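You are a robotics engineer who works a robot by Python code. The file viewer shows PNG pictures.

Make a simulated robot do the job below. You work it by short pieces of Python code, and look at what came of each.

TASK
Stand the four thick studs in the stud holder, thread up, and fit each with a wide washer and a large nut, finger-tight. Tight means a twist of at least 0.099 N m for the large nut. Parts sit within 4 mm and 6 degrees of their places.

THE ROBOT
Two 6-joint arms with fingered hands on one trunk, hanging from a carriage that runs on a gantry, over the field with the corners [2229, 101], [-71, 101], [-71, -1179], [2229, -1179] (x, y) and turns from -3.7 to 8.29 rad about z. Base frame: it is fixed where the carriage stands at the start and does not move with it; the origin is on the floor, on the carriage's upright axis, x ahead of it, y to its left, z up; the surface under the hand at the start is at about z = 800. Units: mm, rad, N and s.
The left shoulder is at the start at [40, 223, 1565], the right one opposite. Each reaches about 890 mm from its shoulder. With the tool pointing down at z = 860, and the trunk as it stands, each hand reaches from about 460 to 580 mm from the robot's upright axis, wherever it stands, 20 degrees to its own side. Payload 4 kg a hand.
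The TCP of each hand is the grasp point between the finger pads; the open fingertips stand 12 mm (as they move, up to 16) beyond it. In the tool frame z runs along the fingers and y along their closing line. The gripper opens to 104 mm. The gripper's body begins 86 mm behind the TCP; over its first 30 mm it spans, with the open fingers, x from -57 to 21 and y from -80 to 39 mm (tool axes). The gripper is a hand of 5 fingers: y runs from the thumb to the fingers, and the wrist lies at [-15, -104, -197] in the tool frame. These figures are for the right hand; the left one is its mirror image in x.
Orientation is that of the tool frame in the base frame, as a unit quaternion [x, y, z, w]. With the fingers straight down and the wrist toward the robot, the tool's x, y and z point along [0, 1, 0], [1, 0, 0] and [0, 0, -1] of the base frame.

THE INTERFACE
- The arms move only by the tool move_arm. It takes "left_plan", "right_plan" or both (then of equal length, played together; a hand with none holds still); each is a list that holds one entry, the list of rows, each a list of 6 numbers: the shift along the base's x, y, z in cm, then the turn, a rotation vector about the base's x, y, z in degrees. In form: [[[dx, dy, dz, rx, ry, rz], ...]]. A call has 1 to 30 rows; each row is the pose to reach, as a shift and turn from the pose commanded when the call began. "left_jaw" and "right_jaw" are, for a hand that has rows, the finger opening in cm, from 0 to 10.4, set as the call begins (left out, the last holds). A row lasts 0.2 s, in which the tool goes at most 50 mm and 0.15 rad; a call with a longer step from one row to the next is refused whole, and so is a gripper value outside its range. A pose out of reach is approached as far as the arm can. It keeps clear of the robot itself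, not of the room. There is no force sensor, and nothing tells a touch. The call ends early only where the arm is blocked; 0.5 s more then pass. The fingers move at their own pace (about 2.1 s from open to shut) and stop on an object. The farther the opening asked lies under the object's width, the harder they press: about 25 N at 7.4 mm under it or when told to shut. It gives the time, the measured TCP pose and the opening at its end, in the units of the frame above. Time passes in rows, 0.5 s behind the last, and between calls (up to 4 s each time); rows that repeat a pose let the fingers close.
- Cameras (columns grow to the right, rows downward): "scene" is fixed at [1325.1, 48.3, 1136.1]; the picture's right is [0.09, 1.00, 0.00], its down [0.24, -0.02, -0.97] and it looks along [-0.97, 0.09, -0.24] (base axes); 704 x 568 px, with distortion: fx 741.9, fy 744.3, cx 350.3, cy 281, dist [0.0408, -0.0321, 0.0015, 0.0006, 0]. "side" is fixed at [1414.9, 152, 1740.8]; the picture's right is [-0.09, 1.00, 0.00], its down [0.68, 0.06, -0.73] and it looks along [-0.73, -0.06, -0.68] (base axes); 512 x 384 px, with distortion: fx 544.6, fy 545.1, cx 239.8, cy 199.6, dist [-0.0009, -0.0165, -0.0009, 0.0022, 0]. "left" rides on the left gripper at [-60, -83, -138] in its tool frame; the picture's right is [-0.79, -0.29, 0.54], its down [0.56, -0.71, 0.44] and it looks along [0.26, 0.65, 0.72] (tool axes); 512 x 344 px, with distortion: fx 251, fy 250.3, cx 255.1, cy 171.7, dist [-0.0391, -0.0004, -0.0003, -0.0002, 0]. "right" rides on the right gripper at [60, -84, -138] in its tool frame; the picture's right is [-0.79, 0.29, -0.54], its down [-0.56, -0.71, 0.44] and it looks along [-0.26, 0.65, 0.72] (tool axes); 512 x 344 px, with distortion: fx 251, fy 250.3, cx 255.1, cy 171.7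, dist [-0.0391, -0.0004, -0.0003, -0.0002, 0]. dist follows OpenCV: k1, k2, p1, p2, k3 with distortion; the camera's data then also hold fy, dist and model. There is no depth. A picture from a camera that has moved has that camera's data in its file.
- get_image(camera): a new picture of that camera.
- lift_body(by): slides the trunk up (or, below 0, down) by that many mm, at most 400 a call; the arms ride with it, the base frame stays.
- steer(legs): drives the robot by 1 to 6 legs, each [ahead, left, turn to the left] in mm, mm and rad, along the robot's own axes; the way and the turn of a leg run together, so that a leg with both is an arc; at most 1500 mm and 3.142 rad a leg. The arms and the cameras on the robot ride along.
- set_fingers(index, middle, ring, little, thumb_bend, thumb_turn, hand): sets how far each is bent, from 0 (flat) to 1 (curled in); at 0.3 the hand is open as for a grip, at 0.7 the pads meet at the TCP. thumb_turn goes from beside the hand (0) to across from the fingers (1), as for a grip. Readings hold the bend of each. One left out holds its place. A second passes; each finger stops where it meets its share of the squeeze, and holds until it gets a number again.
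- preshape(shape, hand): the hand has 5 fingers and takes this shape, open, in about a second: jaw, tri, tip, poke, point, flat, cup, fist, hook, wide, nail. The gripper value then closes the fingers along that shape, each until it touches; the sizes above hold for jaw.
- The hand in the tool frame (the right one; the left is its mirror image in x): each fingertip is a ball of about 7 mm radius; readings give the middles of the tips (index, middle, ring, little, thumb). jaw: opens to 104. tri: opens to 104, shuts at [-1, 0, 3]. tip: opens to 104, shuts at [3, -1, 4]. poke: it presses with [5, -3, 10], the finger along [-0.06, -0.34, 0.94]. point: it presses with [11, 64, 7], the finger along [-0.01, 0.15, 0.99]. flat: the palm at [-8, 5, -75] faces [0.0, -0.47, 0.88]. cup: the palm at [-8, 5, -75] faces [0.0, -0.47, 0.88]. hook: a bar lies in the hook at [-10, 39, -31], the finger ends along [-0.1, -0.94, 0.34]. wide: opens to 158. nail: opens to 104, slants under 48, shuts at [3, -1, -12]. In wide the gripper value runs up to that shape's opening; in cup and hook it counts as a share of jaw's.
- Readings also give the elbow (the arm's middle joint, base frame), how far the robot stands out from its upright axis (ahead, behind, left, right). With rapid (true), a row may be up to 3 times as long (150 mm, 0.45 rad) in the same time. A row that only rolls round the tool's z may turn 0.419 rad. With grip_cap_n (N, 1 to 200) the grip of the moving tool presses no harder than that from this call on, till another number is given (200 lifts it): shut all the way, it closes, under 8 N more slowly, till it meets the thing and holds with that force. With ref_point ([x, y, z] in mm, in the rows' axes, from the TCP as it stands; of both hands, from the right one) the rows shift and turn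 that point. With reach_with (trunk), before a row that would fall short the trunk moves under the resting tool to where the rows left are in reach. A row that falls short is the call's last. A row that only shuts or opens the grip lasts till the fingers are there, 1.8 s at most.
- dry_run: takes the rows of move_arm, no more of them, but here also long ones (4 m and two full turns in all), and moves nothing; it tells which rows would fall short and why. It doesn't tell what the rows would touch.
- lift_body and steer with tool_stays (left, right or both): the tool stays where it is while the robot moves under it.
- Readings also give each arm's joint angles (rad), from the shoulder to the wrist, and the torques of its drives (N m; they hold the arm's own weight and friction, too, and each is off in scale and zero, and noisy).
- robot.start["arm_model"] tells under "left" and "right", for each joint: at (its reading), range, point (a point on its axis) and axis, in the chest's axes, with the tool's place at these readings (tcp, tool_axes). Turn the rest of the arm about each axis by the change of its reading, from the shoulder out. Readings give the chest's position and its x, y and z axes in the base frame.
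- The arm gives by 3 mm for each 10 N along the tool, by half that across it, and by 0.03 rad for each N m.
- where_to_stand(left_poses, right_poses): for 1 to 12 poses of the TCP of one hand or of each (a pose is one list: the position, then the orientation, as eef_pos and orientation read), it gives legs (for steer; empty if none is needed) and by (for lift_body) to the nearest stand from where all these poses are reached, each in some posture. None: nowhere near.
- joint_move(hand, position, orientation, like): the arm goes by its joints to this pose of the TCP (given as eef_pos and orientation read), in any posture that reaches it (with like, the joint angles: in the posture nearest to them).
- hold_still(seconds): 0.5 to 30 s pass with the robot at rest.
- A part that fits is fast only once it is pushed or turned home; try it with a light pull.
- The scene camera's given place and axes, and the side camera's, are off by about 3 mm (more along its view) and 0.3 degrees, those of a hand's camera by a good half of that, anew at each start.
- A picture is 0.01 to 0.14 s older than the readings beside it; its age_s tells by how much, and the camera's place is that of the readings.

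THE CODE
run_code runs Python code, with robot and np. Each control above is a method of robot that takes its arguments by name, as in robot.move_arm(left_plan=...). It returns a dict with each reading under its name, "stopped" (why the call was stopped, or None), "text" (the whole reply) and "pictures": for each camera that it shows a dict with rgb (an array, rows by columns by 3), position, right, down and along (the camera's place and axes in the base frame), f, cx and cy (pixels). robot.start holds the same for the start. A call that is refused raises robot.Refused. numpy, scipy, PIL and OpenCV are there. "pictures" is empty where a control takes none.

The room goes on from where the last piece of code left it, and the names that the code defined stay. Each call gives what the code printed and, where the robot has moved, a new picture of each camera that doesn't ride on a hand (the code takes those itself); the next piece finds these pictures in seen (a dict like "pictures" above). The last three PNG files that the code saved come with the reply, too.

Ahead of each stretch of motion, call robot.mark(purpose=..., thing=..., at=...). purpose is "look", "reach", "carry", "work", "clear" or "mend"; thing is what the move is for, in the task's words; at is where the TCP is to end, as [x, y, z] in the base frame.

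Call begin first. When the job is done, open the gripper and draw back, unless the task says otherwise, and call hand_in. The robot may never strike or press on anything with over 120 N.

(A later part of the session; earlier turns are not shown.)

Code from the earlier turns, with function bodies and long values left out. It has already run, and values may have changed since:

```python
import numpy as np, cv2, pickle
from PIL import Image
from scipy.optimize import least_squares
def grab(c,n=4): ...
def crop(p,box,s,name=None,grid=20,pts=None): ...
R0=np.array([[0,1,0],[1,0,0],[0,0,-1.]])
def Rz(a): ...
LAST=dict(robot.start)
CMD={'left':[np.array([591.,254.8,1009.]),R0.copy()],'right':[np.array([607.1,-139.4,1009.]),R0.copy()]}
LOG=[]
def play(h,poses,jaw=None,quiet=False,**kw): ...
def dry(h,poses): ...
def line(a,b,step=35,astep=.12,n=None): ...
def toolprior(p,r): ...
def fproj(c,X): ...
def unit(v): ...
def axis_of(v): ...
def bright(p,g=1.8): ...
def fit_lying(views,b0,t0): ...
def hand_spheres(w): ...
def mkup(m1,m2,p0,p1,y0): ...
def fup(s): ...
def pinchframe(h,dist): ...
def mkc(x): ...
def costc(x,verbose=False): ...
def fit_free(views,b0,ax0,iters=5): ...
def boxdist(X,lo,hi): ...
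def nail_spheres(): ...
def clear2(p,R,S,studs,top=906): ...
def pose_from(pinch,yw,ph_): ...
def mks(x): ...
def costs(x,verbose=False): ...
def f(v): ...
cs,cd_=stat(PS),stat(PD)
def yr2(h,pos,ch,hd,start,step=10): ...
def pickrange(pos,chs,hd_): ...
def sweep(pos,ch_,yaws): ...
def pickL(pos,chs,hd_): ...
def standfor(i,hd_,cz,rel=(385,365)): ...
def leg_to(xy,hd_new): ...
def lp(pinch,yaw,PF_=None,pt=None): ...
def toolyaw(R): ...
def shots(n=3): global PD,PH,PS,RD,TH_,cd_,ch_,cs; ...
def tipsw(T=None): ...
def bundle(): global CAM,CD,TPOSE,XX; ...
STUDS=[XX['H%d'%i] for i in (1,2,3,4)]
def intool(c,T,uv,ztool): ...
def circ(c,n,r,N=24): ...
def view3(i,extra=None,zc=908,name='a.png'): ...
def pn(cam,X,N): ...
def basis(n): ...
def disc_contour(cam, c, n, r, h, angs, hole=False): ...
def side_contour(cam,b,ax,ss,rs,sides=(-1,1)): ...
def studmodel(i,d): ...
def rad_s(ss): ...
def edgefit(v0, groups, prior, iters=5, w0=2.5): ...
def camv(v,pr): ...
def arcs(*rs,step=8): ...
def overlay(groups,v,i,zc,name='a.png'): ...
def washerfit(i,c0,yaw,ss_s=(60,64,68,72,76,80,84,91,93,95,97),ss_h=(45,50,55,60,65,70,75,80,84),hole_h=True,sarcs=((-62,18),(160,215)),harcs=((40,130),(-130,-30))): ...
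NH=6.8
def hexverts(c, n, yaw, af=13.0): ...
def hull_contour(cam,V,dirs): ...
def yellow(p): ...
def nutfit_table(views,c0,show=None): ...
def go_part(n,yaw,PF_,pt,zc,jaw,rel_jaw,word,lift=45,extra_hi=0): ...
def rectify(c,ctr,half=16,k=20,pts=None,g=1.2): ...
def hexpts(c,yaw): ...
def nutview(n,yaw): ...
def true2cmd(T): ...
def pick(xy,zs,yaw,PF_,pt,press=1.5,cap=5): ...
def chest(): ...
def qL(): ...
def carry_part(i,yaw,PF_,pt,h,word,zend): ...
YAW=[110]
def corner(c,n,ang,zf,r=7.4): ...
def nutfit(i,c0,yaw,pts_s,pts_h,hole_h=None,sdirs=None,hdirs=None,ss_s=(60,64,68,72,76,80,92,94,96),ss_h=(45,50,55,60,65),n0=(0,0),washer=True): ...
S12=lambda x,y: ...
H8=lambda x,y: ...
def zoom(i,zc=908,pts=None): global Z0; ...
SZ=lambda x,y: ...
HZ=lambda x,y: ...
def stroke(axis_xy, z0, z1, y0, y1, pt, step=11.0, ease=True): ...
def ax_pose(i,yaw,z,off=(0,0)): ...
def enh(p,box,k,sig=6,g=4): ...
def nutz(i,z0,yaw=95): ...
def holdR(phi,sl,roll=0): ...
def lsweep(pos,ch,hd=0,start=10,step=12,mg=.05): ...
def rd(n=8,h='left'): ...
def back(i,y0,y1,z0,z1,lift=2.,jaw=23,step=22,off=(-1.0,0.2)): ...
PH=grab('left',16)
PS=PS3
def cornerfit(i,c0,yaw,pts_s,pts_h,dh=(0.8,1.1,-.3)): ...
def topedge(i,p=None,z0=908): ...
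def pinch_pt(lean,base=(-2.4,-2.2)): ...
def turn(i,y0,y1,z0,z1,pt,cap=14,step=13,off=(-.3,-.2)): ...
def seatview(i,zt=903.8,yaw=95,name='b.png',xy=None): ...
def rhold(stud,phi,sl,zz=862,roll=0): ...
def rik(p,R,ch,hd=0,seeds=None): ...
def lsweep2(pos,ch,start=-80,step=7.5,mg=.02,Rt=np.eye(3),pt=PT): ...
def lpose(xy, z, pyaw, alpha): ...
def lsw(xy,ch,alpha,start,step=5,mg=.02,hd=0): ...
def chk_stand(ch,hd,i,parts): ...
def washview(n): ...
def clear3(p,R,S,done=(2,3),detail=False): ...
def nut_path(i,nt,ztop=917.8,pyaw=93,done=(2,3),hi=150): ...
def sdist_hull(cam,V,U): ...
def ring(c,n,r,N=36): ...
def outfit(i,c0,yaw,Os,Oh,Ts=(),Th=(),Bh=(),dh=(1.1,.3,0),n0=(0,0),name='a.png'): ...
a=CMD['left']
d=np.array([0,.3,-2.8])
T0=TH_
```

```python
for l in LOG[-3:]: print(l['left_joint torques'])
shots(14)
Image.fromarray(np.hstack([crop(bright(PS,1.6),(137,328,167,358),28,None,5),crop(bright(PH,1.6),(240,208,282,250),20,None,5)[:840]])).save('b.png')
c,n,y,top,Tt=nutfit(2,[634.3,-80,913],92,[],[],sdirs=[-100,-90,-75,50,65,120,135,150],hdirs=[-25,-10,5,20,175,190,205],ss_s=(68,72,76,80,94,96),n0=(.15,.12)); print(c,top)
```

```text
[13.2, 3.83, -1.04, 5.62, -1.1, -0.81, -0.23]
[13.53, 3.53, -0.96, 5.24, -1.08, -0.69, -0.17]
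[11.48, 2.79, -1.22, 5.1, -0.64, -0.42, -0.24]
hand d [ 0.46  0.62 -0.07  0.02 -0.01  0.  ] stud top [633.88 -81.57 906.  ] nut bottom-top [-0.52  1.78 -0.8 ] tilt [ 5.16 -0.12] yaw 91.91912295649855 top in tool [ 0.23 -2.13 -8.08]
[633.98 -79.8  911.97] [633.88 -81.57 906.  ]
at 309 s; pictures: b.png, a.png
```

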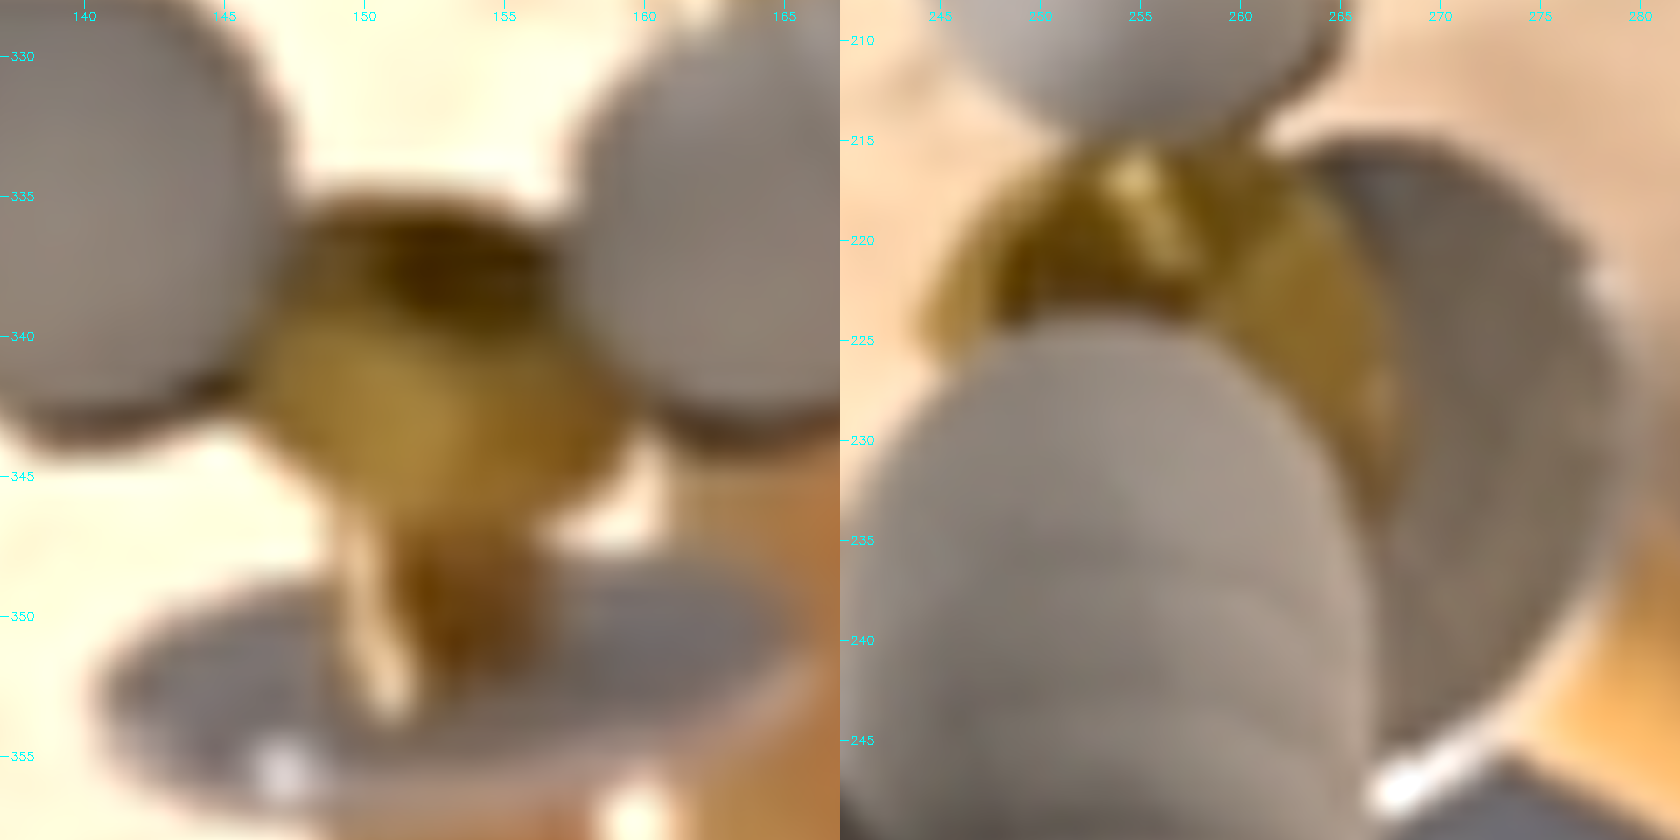

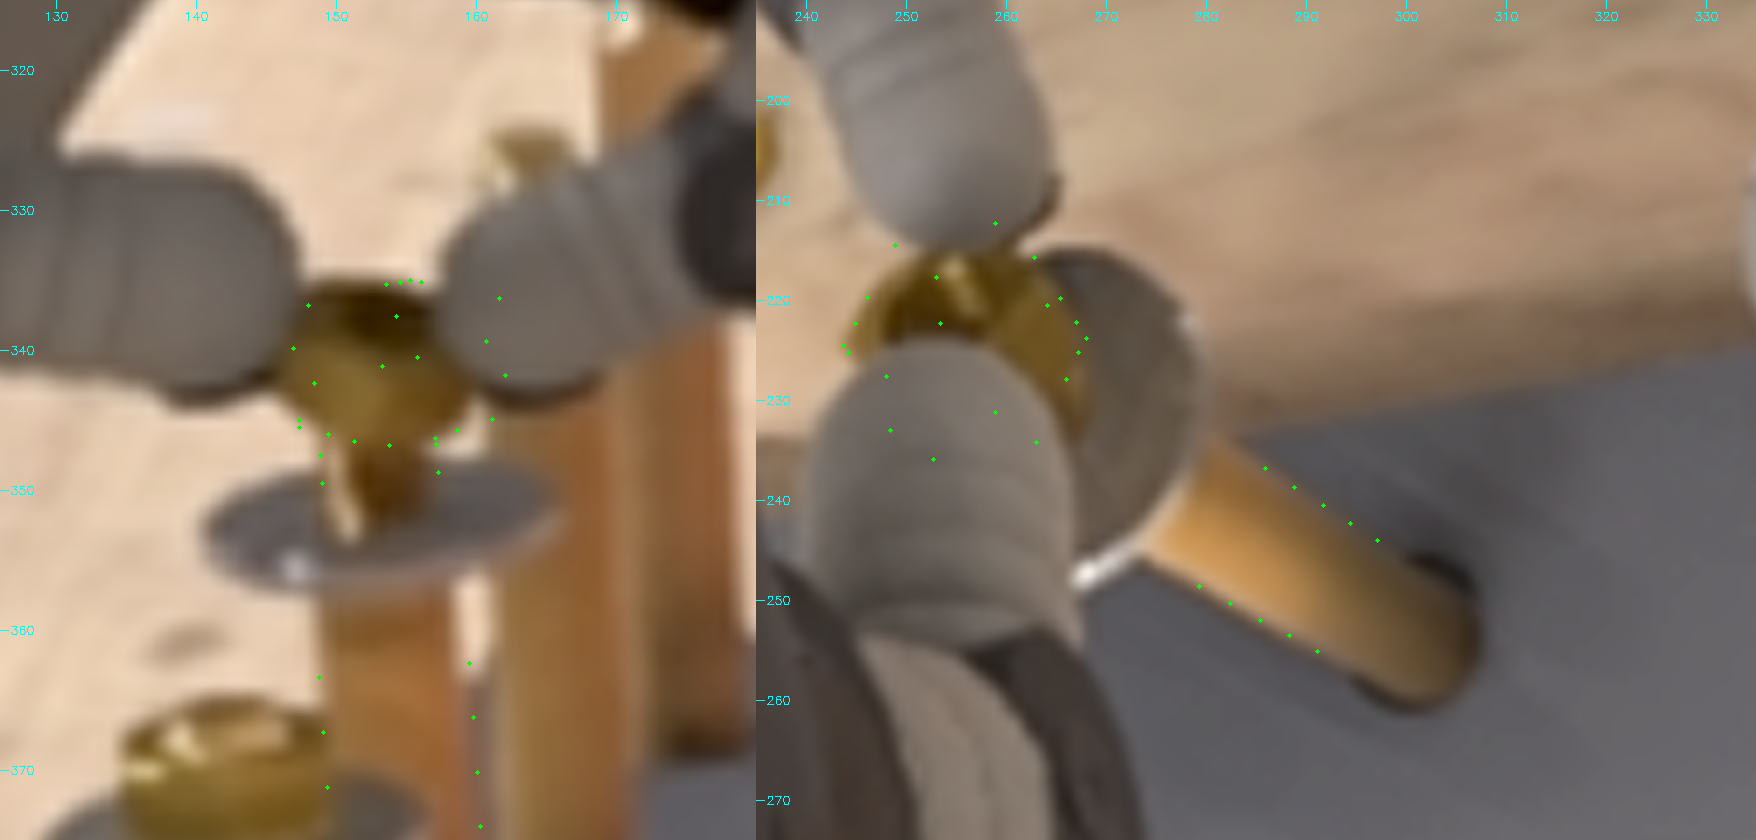

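```python
c,n,y=outfit(2,[634,-80,913],92,[(148.3,335.5),(151,334.9),(154,335.2),(156.3,336),(145.7,343),(147.3,344.5),(149,346),(151.5,346.8),(154,346.9),(156.5,346.3),(158.7,345.2),(159.8,343)],
 [(243.8,224),(245.7,220),(248,217),(250.5,215.3),(245,226.3),(261.5,215.7),(264.3,218.3),(266.5,222),(267.7,226)],
 Ts=[(150,337),(153.5,340.2),(153,335.8)],Th=[(247.5,223),(249,219.3),(252,217.3),(258.5,223)],dh=(.5,.6,0))
```

```text
16.9 top [634.76 -80.16 912.19] bottom [634.15 -81.73 905.6 ] tilt [ 5.1  13.31] yaw 93.4
16.9 top [634.76 -80.16 912.19] bottom [634.15 -81.73 905.6 ] tilt [ 5.1  13.31] yaw 93.4
16.9 top [634.76 -80.16 912.19] bottom [634.15 -81.73 905.6 ] tilt [ 5.1  13.31] yaw 93.4
at 309 s; pictures: a.png
```

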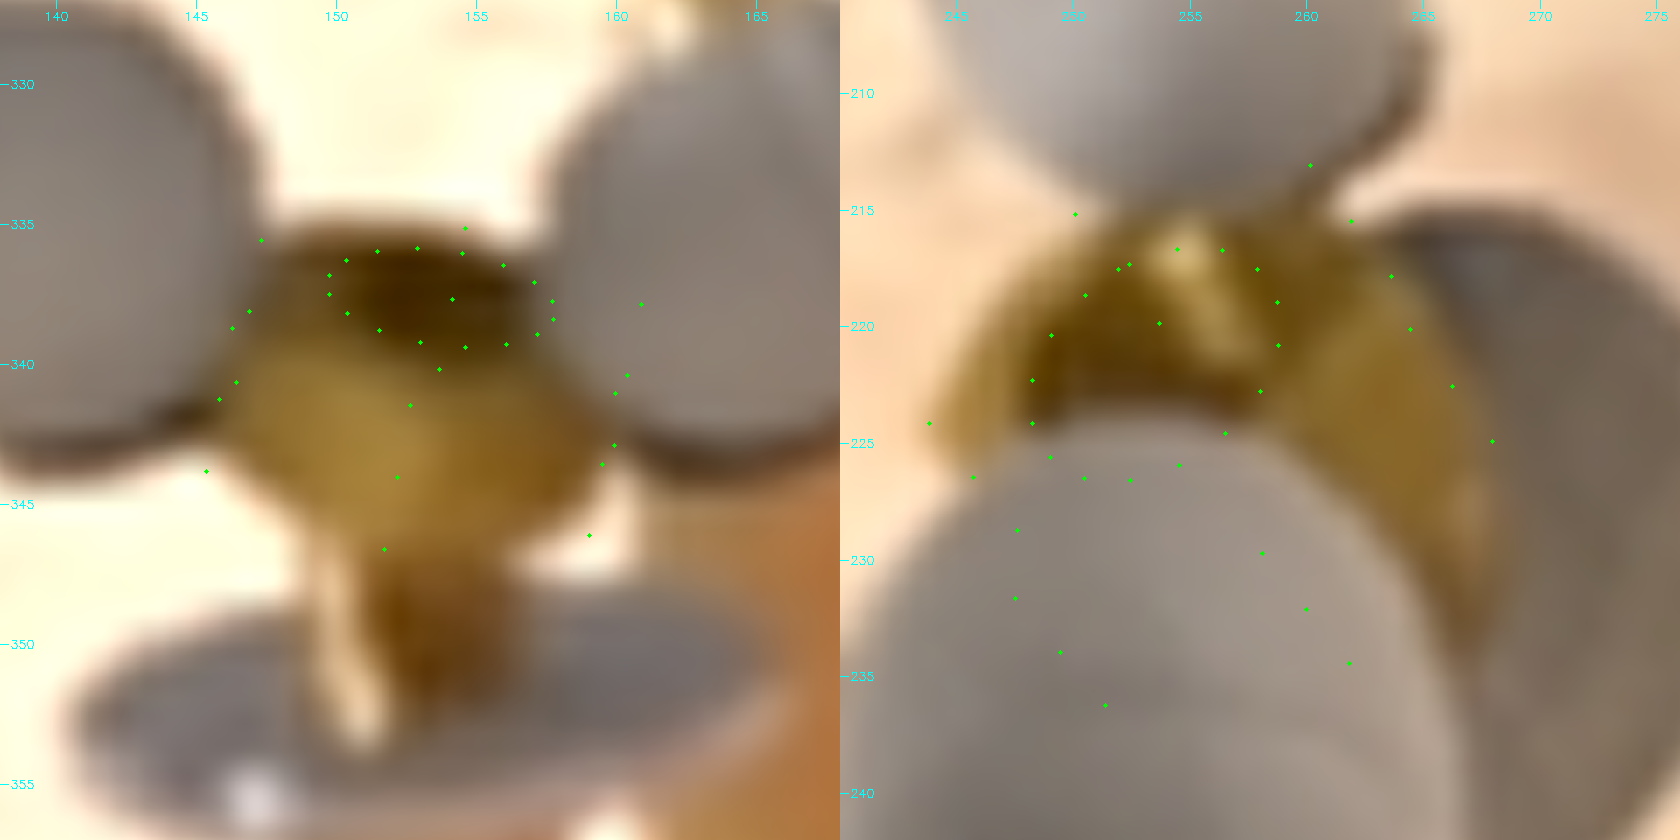

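```python
a=CMD['left']; b=(a[0]+[0,.3,1.0],a[1])
play('left',[b,b],jaw=23); shots(6); zoom(2,908)
```

```text
t 309.9 left pos [632.4 -76.6 902.3] err [ 1.19  1.   -0.11] roterr [ 0.06 -0.27 -0.15] w 9.5 q [0.419, 0.038, 0.0, 0.852, -0.26, -1.906, 2.724] chest [92.9, -35.3, 1498.2]
at 310 s; pictures: scene, side, a.png
```

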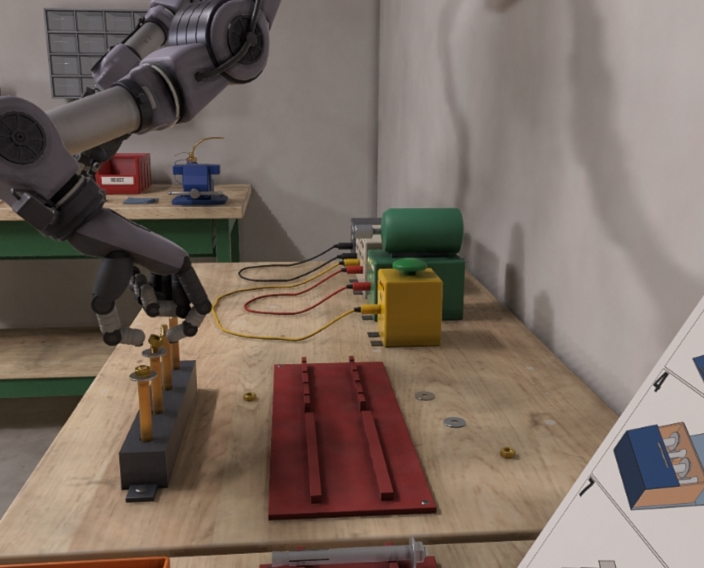

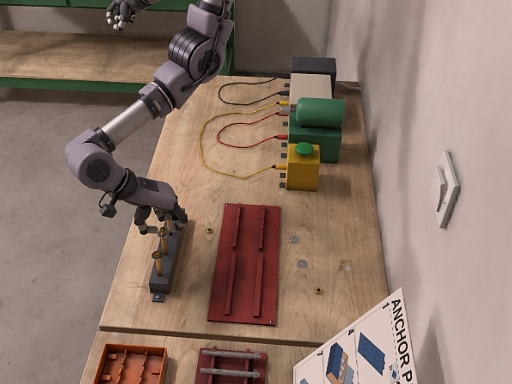

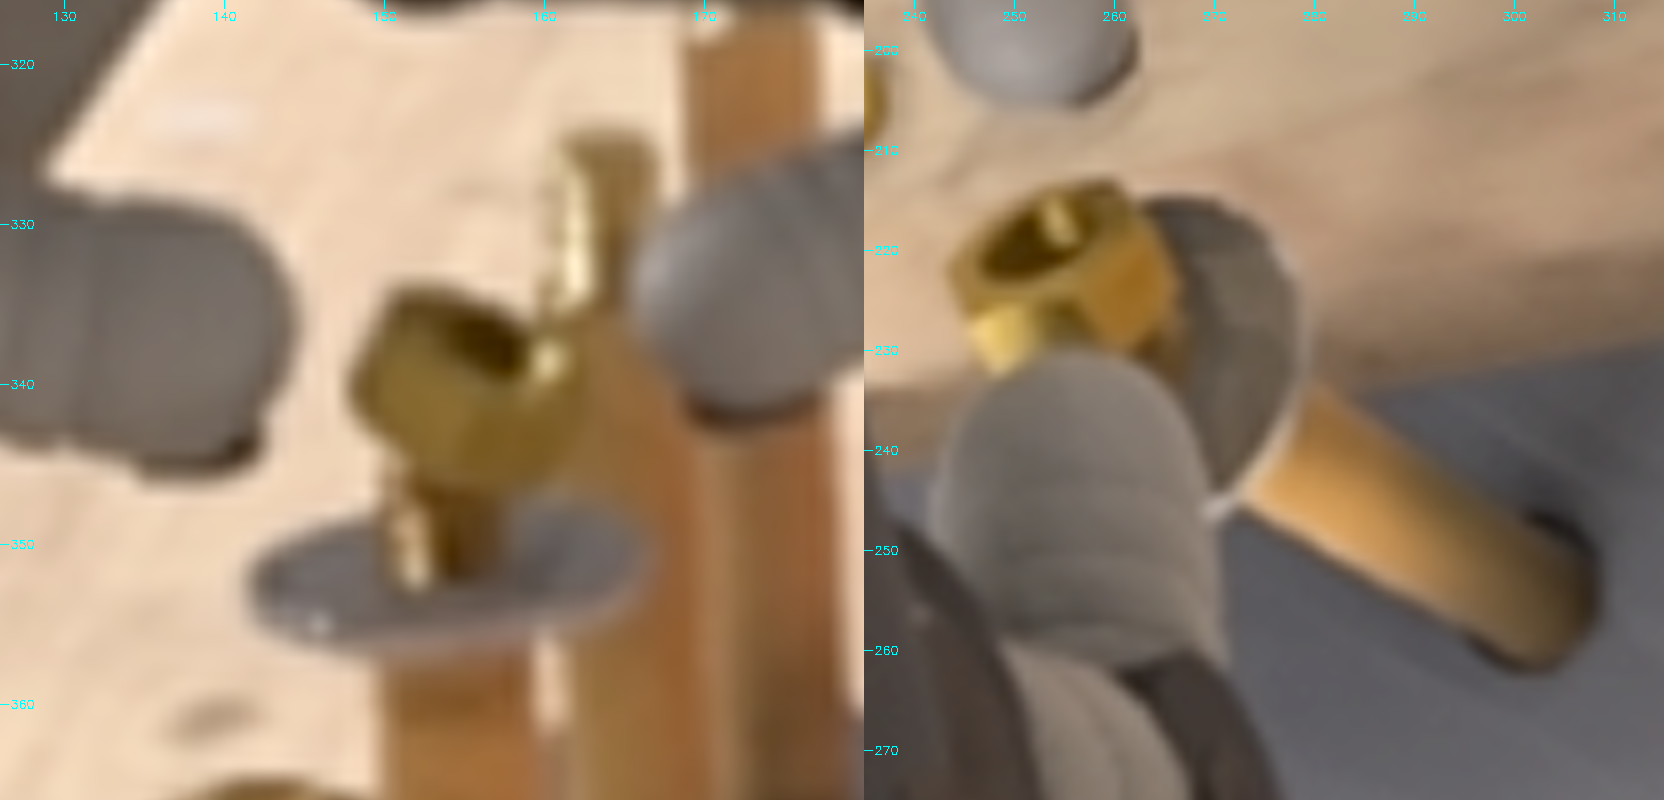

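```python
shots(14)
Image.fromarray(np.hstack([crop(bright(PS,1.5),(141,327,171,357),28,None,5),crop(bright(PH,1.5),(240,206,276,242),23.34,None,5)[:840]])).save('b.png')
c,n,y=outfit(2,[634,-77,912],92,[(150.5,334.3),(153,334),(156,335),(158.5,336),(149.2,337.3),(147.8,340.3),(149.3,342.7),(151.3,344.5),(154,346),(157,346.8),(160,346),(162.5,342)],
 [(243.3,222),(246.5,218),(251,215),(256,213.3),(259.7,213),(262.5,216.5),(265,221.5),(266.5,225.5),(244.8,226.5),(246.5,231)],
 Ts=[(154,336.5),(158,339.5)],Th=[(247,222),(250,218),(257.5,216.5),(253,222.3)],dh=(.5,.6,0),n0=(.1,.5))
print(TH_[0],TH_[0]-CMD['left'][0])
```

```text
6.5 top [633.42 -77.42 911.85] bottom [633.29 -80.78 905.94] tilt [ 1.07 29.66] yaw 91.2
6.5 top [633.42 -77.42 911.85] bottom [633.29 -80.78 905.94] tilt [ 1.07 29.66] yaw 91.2
6.5 top [633.42 -77.42 911.85] bottom [633.29 -80.78 905.94] tilt [ 1.07 29.66] yaw 91.2
[632.35 -77.11 902.56] [1.14 0.5  0.15]
at 310 s; pictures: b.png, a.png
```

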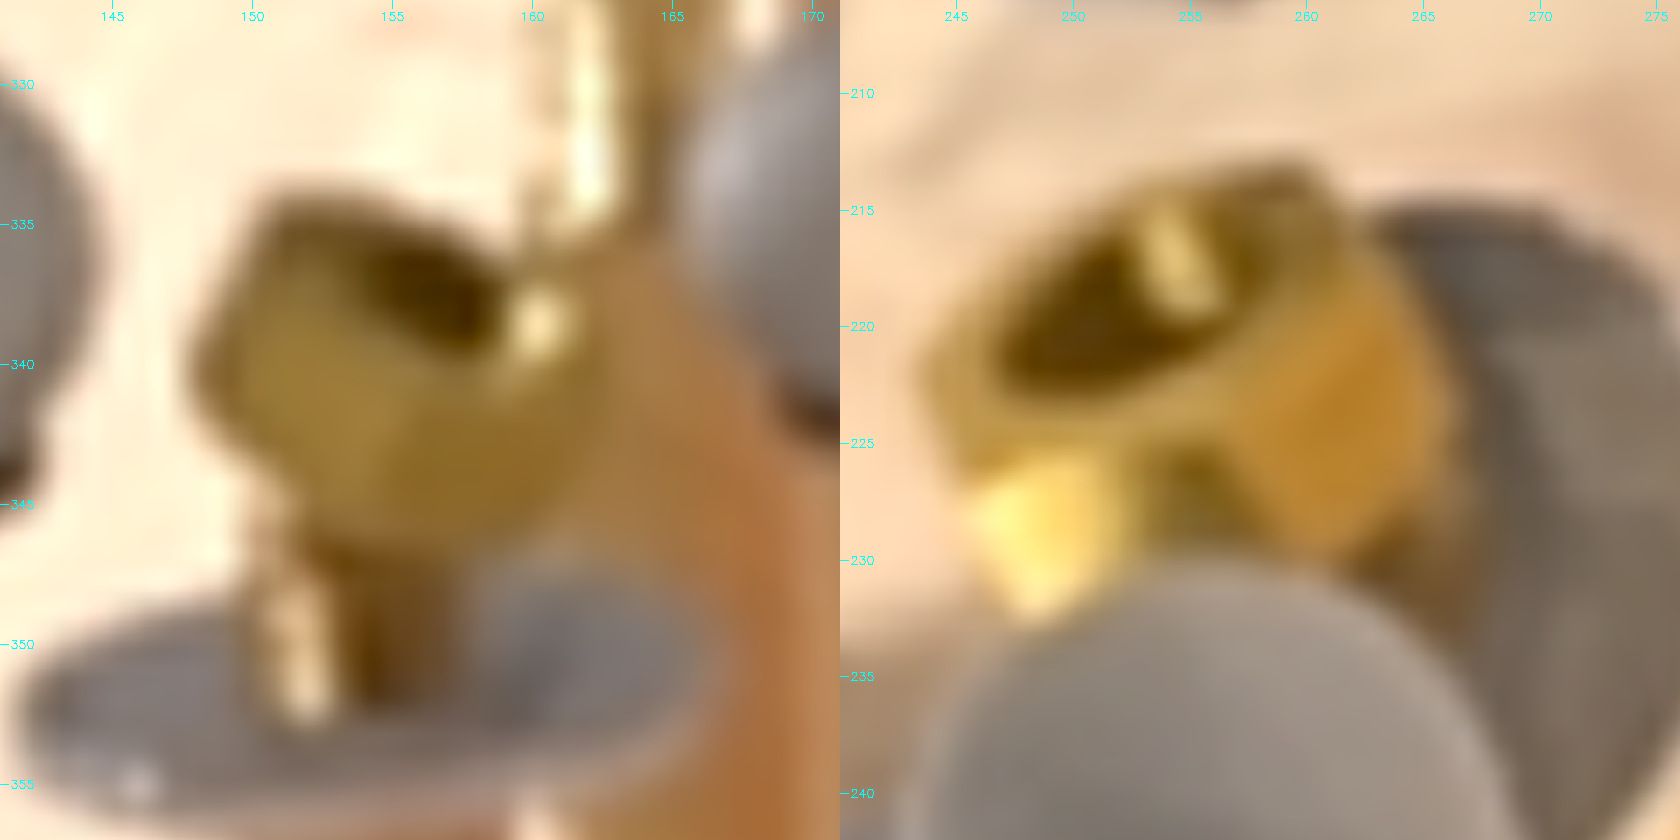

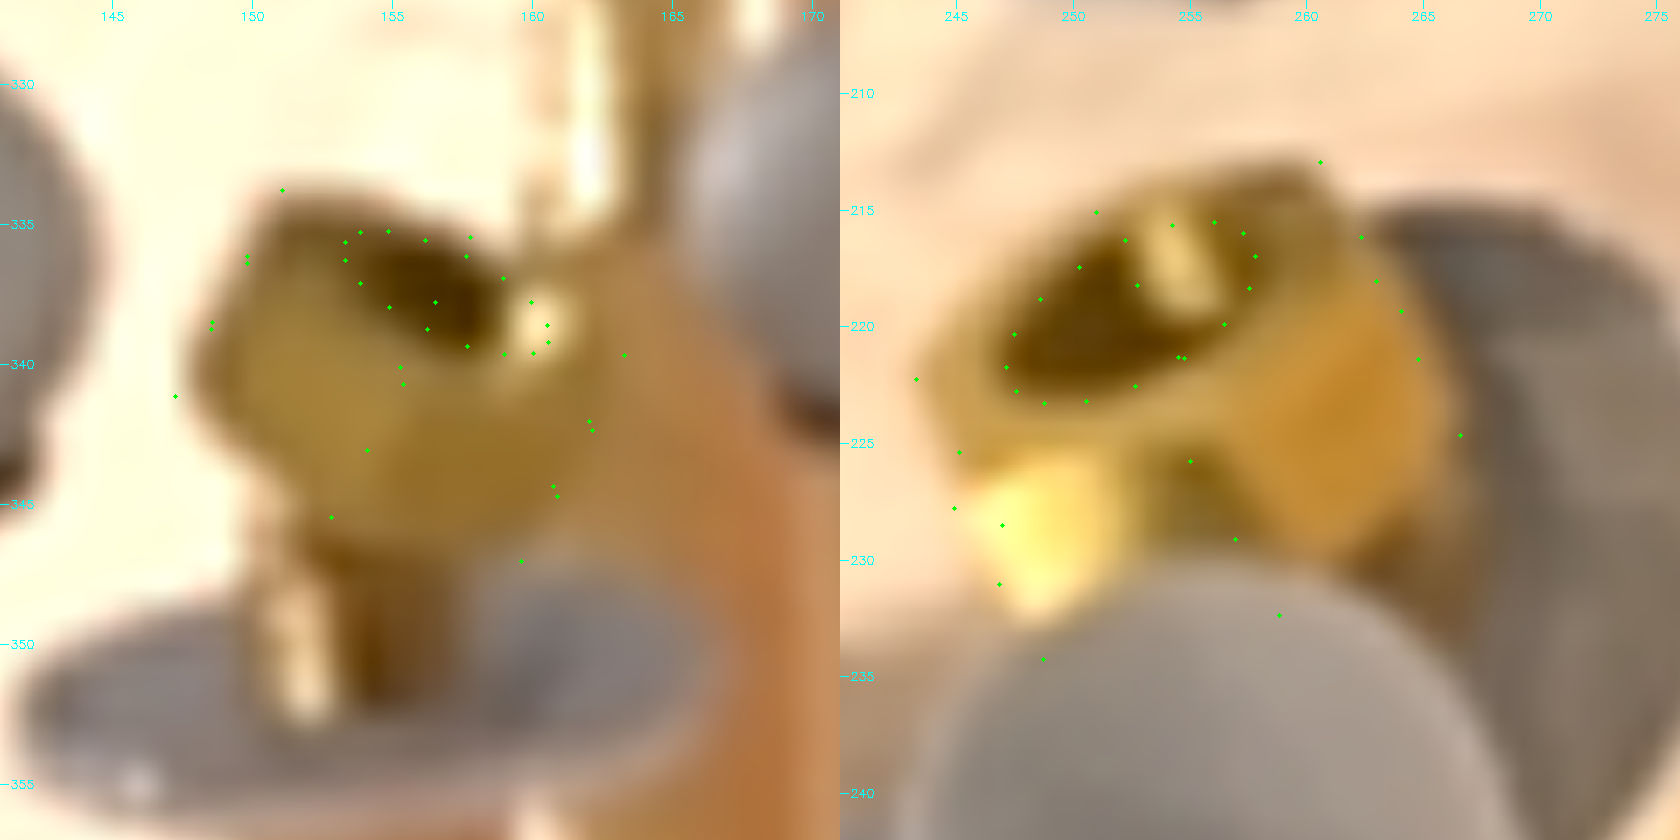

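```python
IT=np.array([-7.7,17.6,-11.8]); print('index now',TH_[0]+TH_[1]@IT, fproj(cs,TH_[0]+TH_[1]@IT))
R=Rz(108)@R0; s=np.array([633.5,-81.0])
lo=(np.r_[s+[0,19.0],906.0]-R@IT-[1.2,.3,1.4],R); hi=(np.r_[s+[0,12.6],909.0]-R@IT-[1.2,.6,-.2],R)
print(CMD['left'][0],lo[0],hi[0],dry('left',[lo,hi]).split('\n')[0])
robot.mark(purpose='mend',thing='large nut',at=hi[0].tolist())
play('left',line(CMD['left'],lo,n=3)); shots(6); zoom(2,906); print(LAST['left_fingertips'][0],TH_[0]+TH_[1]@IT)
```

```text
index now [633.38 -58.62 915.42] [[176.71 333.4 ]]
[631.21 -77.6  902.41] [630.42 -81.42 892.8 ] [630.42 -88.12 897.4 ] every row is in reach
t 311.1 left pos [631.9 -80.7 893.4] err [1.48 0.72 0.6 ] roterr [-0.1  -0.13 -0.17] w 24.7 q [0.387, 0.038, 0.0, 0.894, -0.25, -1.861, 2.677] chest [93.0, -35.3, 1498.3]
[-7.7, 17.9, -11.1] [634.22 -61.64 905.86]
at 311 s; pictures: scene, side, a.png
```

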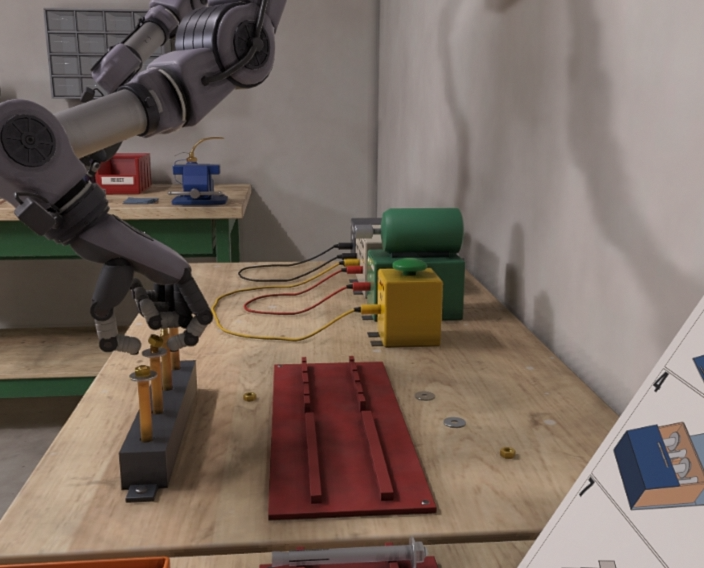

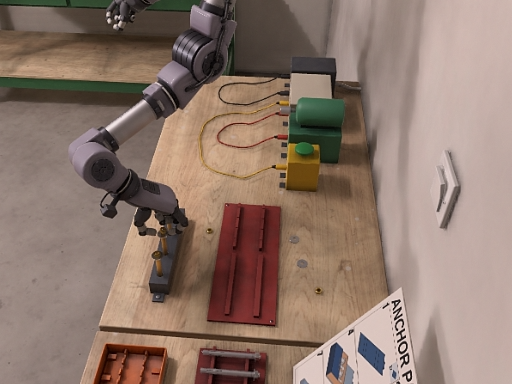

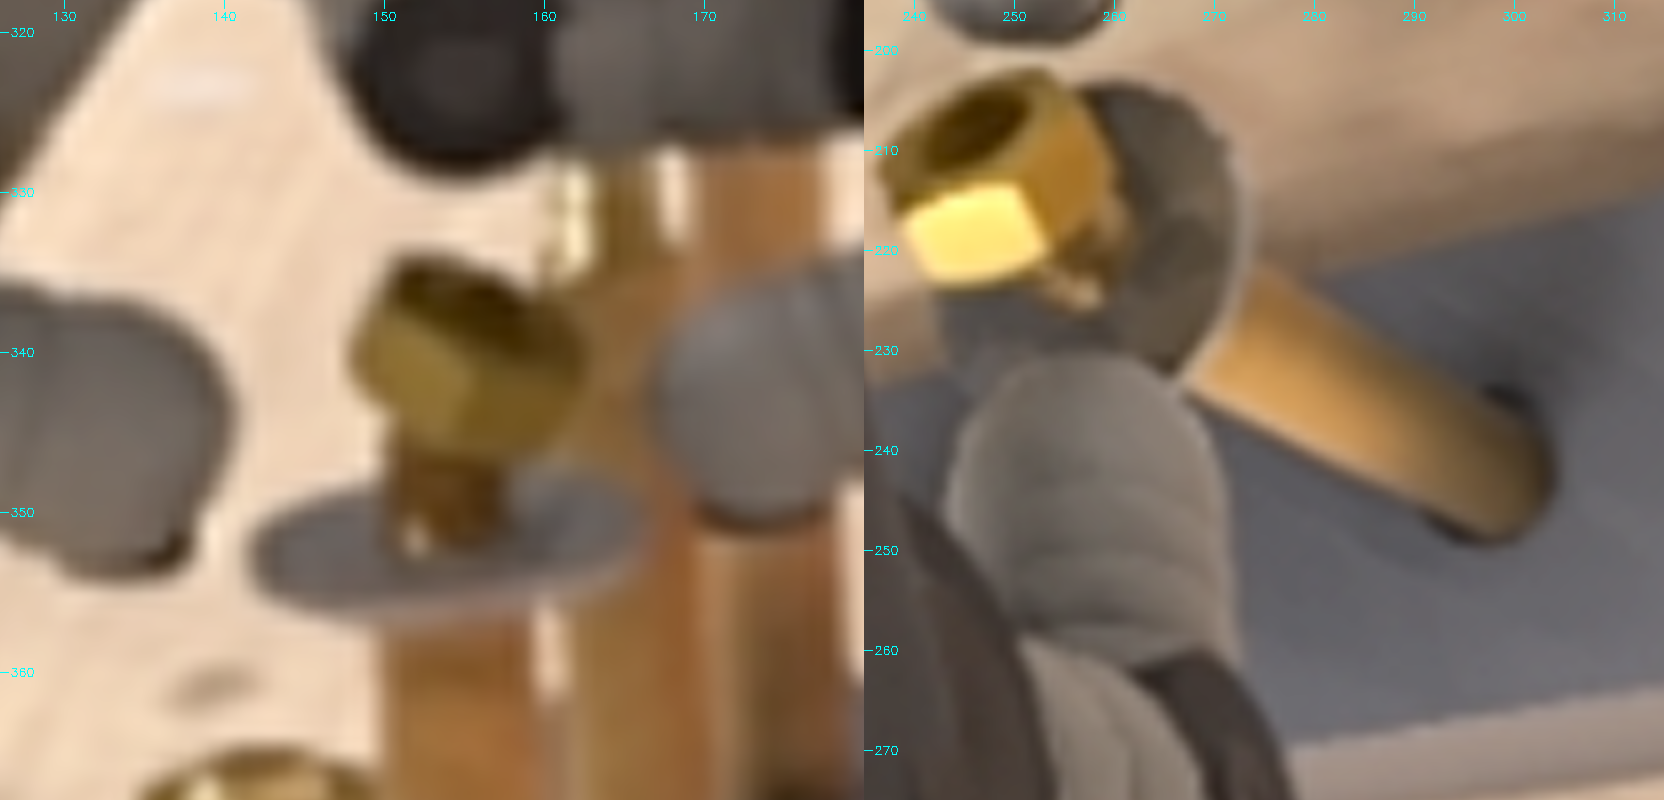

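```python
a=CMD['left']
P=[(a[0]+d,a[1]) for d in ([-1,-2.2,.3],[-1.3,-3.8,1.2],[-1.4,-5.2,2.6],[-1.4,-6.6,3.8])]
play('left',P); shots(6); zoom(2,906); print(LAST['left_fingertips'][0],TH_[0]+TH_[1]@IT)
```

```text
t 312.3 left pos [628.9 -87.6 896.3] err [-0.12  0.42 -0.3 ] roterr [-0.1  -0.13 -0.05] w 24.7 q [0.396, 0.026, 0.0, 0.892, -0.257, -1.871, 2.683] chest [92.9, -35.3, 1498.3]
[-7.7, 17.9, -11.1] [631.09 -69.14 908.72]
at 312 s; pictures: scene, side, a.png
```

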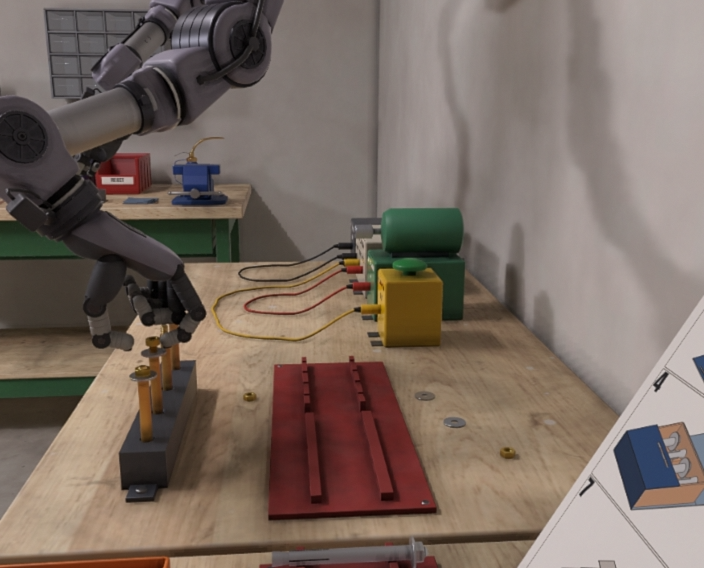

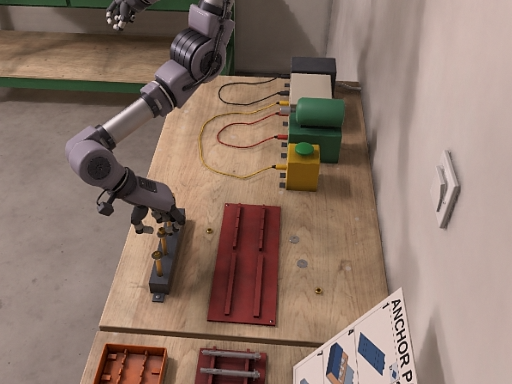

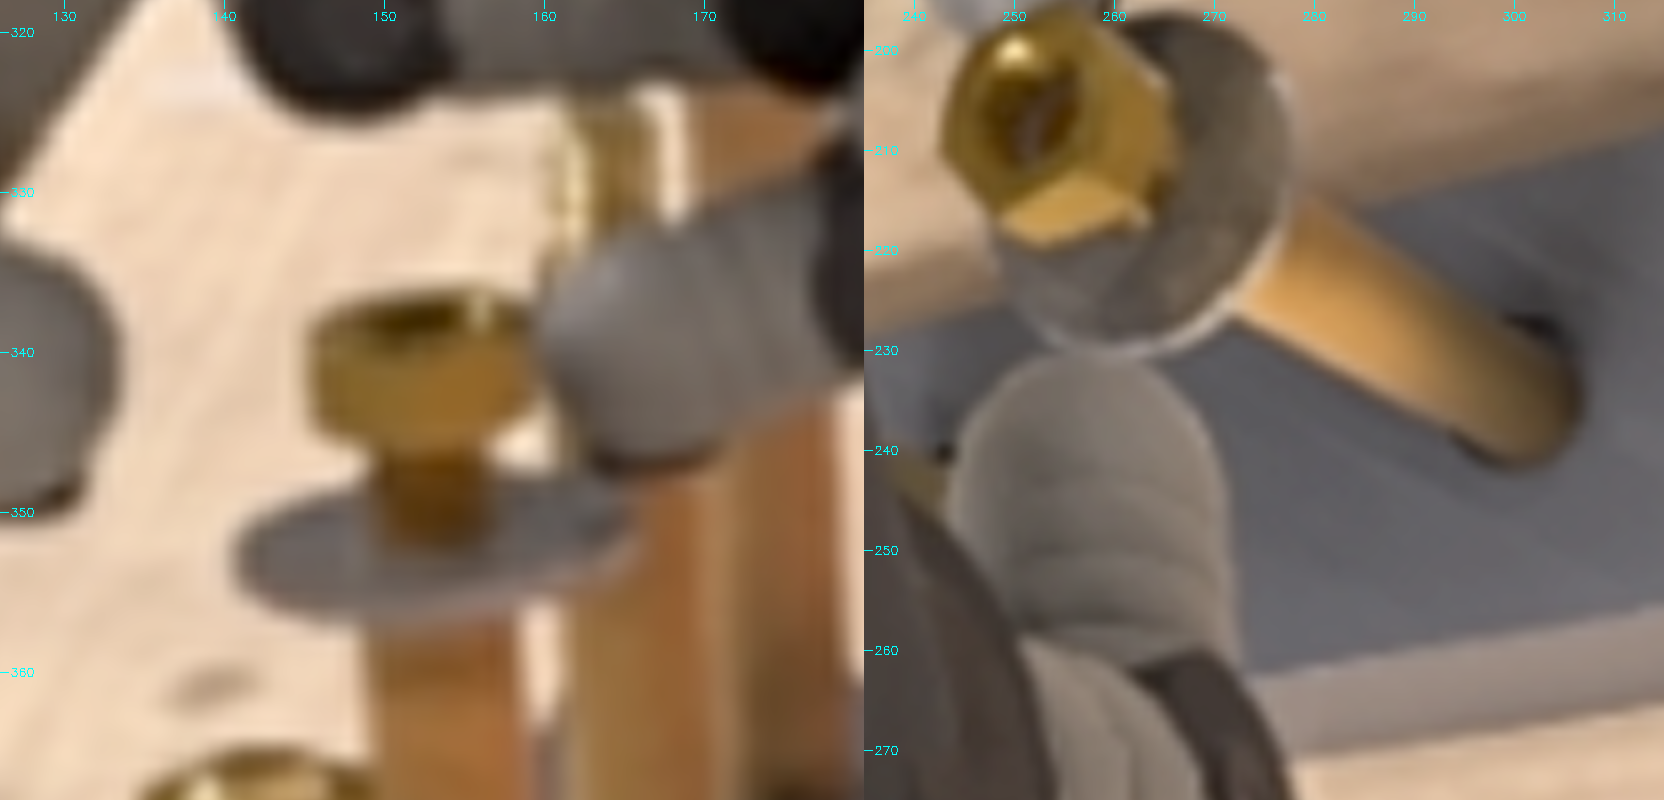

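```python
g=ax_pose(2,108,895.3,(-1.0,-.4)); robot.mark(purpose='work',thing='large nut',at=g[0].tolist())
play('left',line(CMD['left'],g,n=2)); YAW[0]=108; shots(6); c,y,Tt=nutz(2,911,yaw=90); PSS=[grab('scene',12)]; TOP=[topedge(2,PSS[-1],911)]; print(TOP)
```

```text
t 313.0 left pos [630.6 -79.6 896.8] err [0.85 0.96 1.5 ] roterr [ 0.02 -0.11 -0.05] w 24.7 q [0.379, 0.038, 0.0, 0.915, -0.25, -1.873, 2.674] chest [92.9, -35.2, 1498.3]
hand d [ 0.99  0.36 -0.62  0.01 -0.01  0.  ] stud top [633.64 -80.7  906.  ] nut bottom-top [-0.14  0.44 -1.5 ] tilt [ 3.1 -0.6] yaw 89.38459235536396 top in tool [ -2.21  -1.43 -15.45]
nut top [633.87 -80.33 911.29]
[np.float64(336.2147315855181)]
at 313 s; pictures: scene, side, a.png
```

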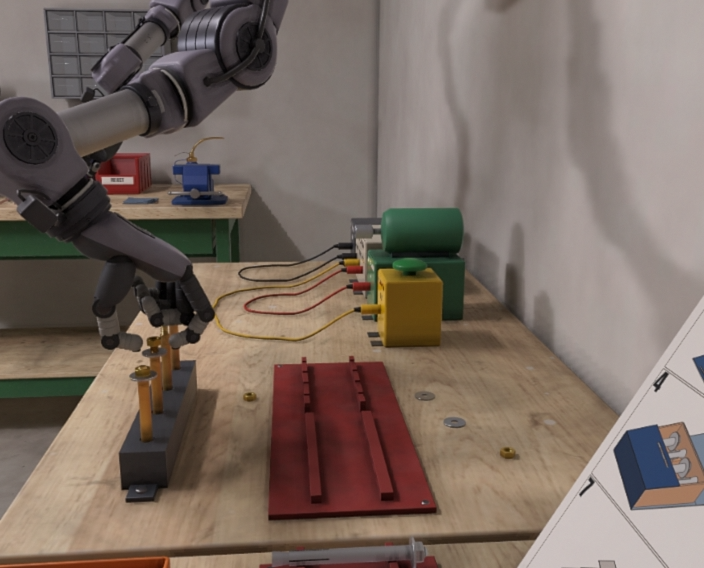

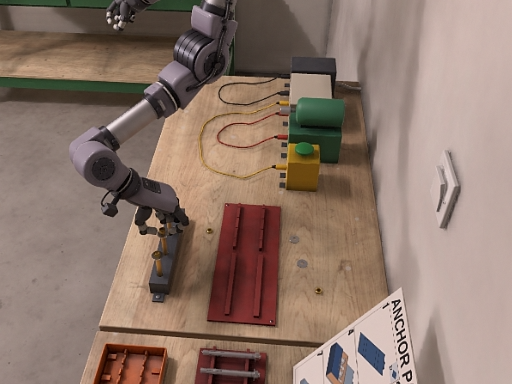

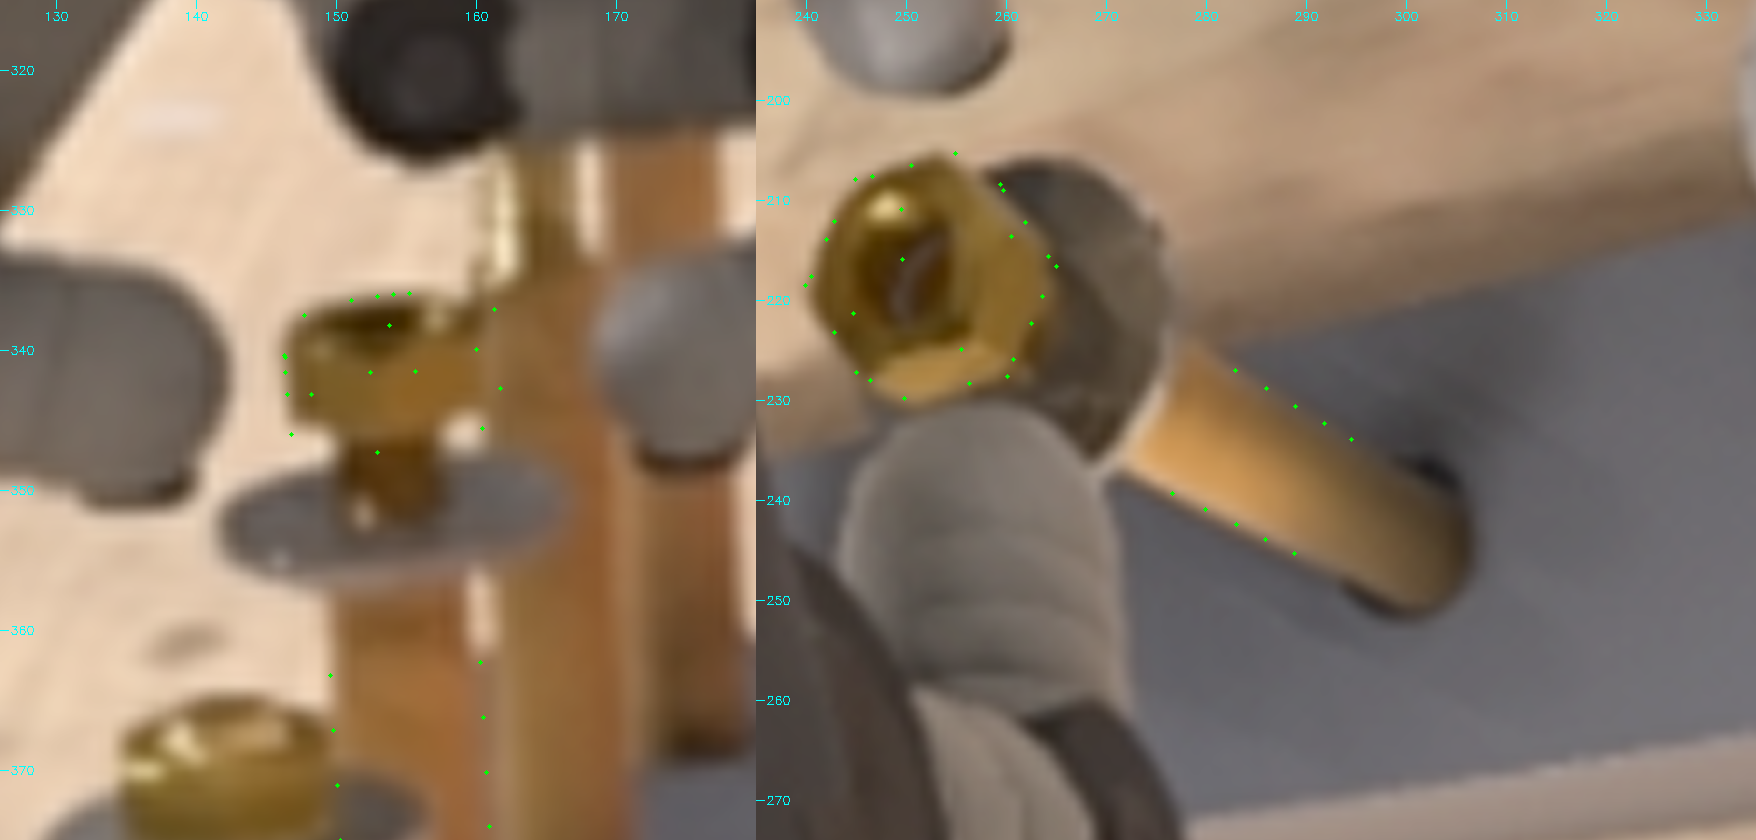

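```python
turn(2,108,-192,890.0,889.5,pinch_pt(1.5,(-2.2,-2.0)),cap=12,step=11.2)
shots(4); zoom(2,908)
back(2,-192,108,897,894.5,lift=4,jaw=22,off=(-1,-.8))
PSS.append(grab('scene',12)); TOP.append(topedge(2,PSS[-1],910)); print(TOP)
def strip(i,n=3,k=14):
    u=fproj(cs,np.r_[STUDS[i][:2],902])[0].astype(int); b_=(u[0]-20,u[1]-20,u[0]+20,u[1]+16)
    Image.fromarray(np.hstack([crop(bright(p,1.25),b_,k,None,10) for p in PSS[-n:]])).save('b.png')
strip(2,2,18)
```

```text
turn: w 8.6 z 893.1 [-7.2, 7.5, -13.6] [0.6, -12.4, -13.6] [11.5, 5.46, -0.9, 4.31, -0.41, -0.27, -0.29]
t 324.4 left pos [629.7 -81.8 895.3] err [-0.05 -0.84  0.8 ] roterr [ 0.    0.   -0.05] w 22.5 q [0.382, 0.038, 0.0, 0.908, -0.25, -1.871, 2.676] chest [92.8, -35.2, 1498.3]
[np.float64(336.2147315855181), np.float64(337.1910621761658)]
at 324 s; pictures: scene, side, a.png, b.png
```

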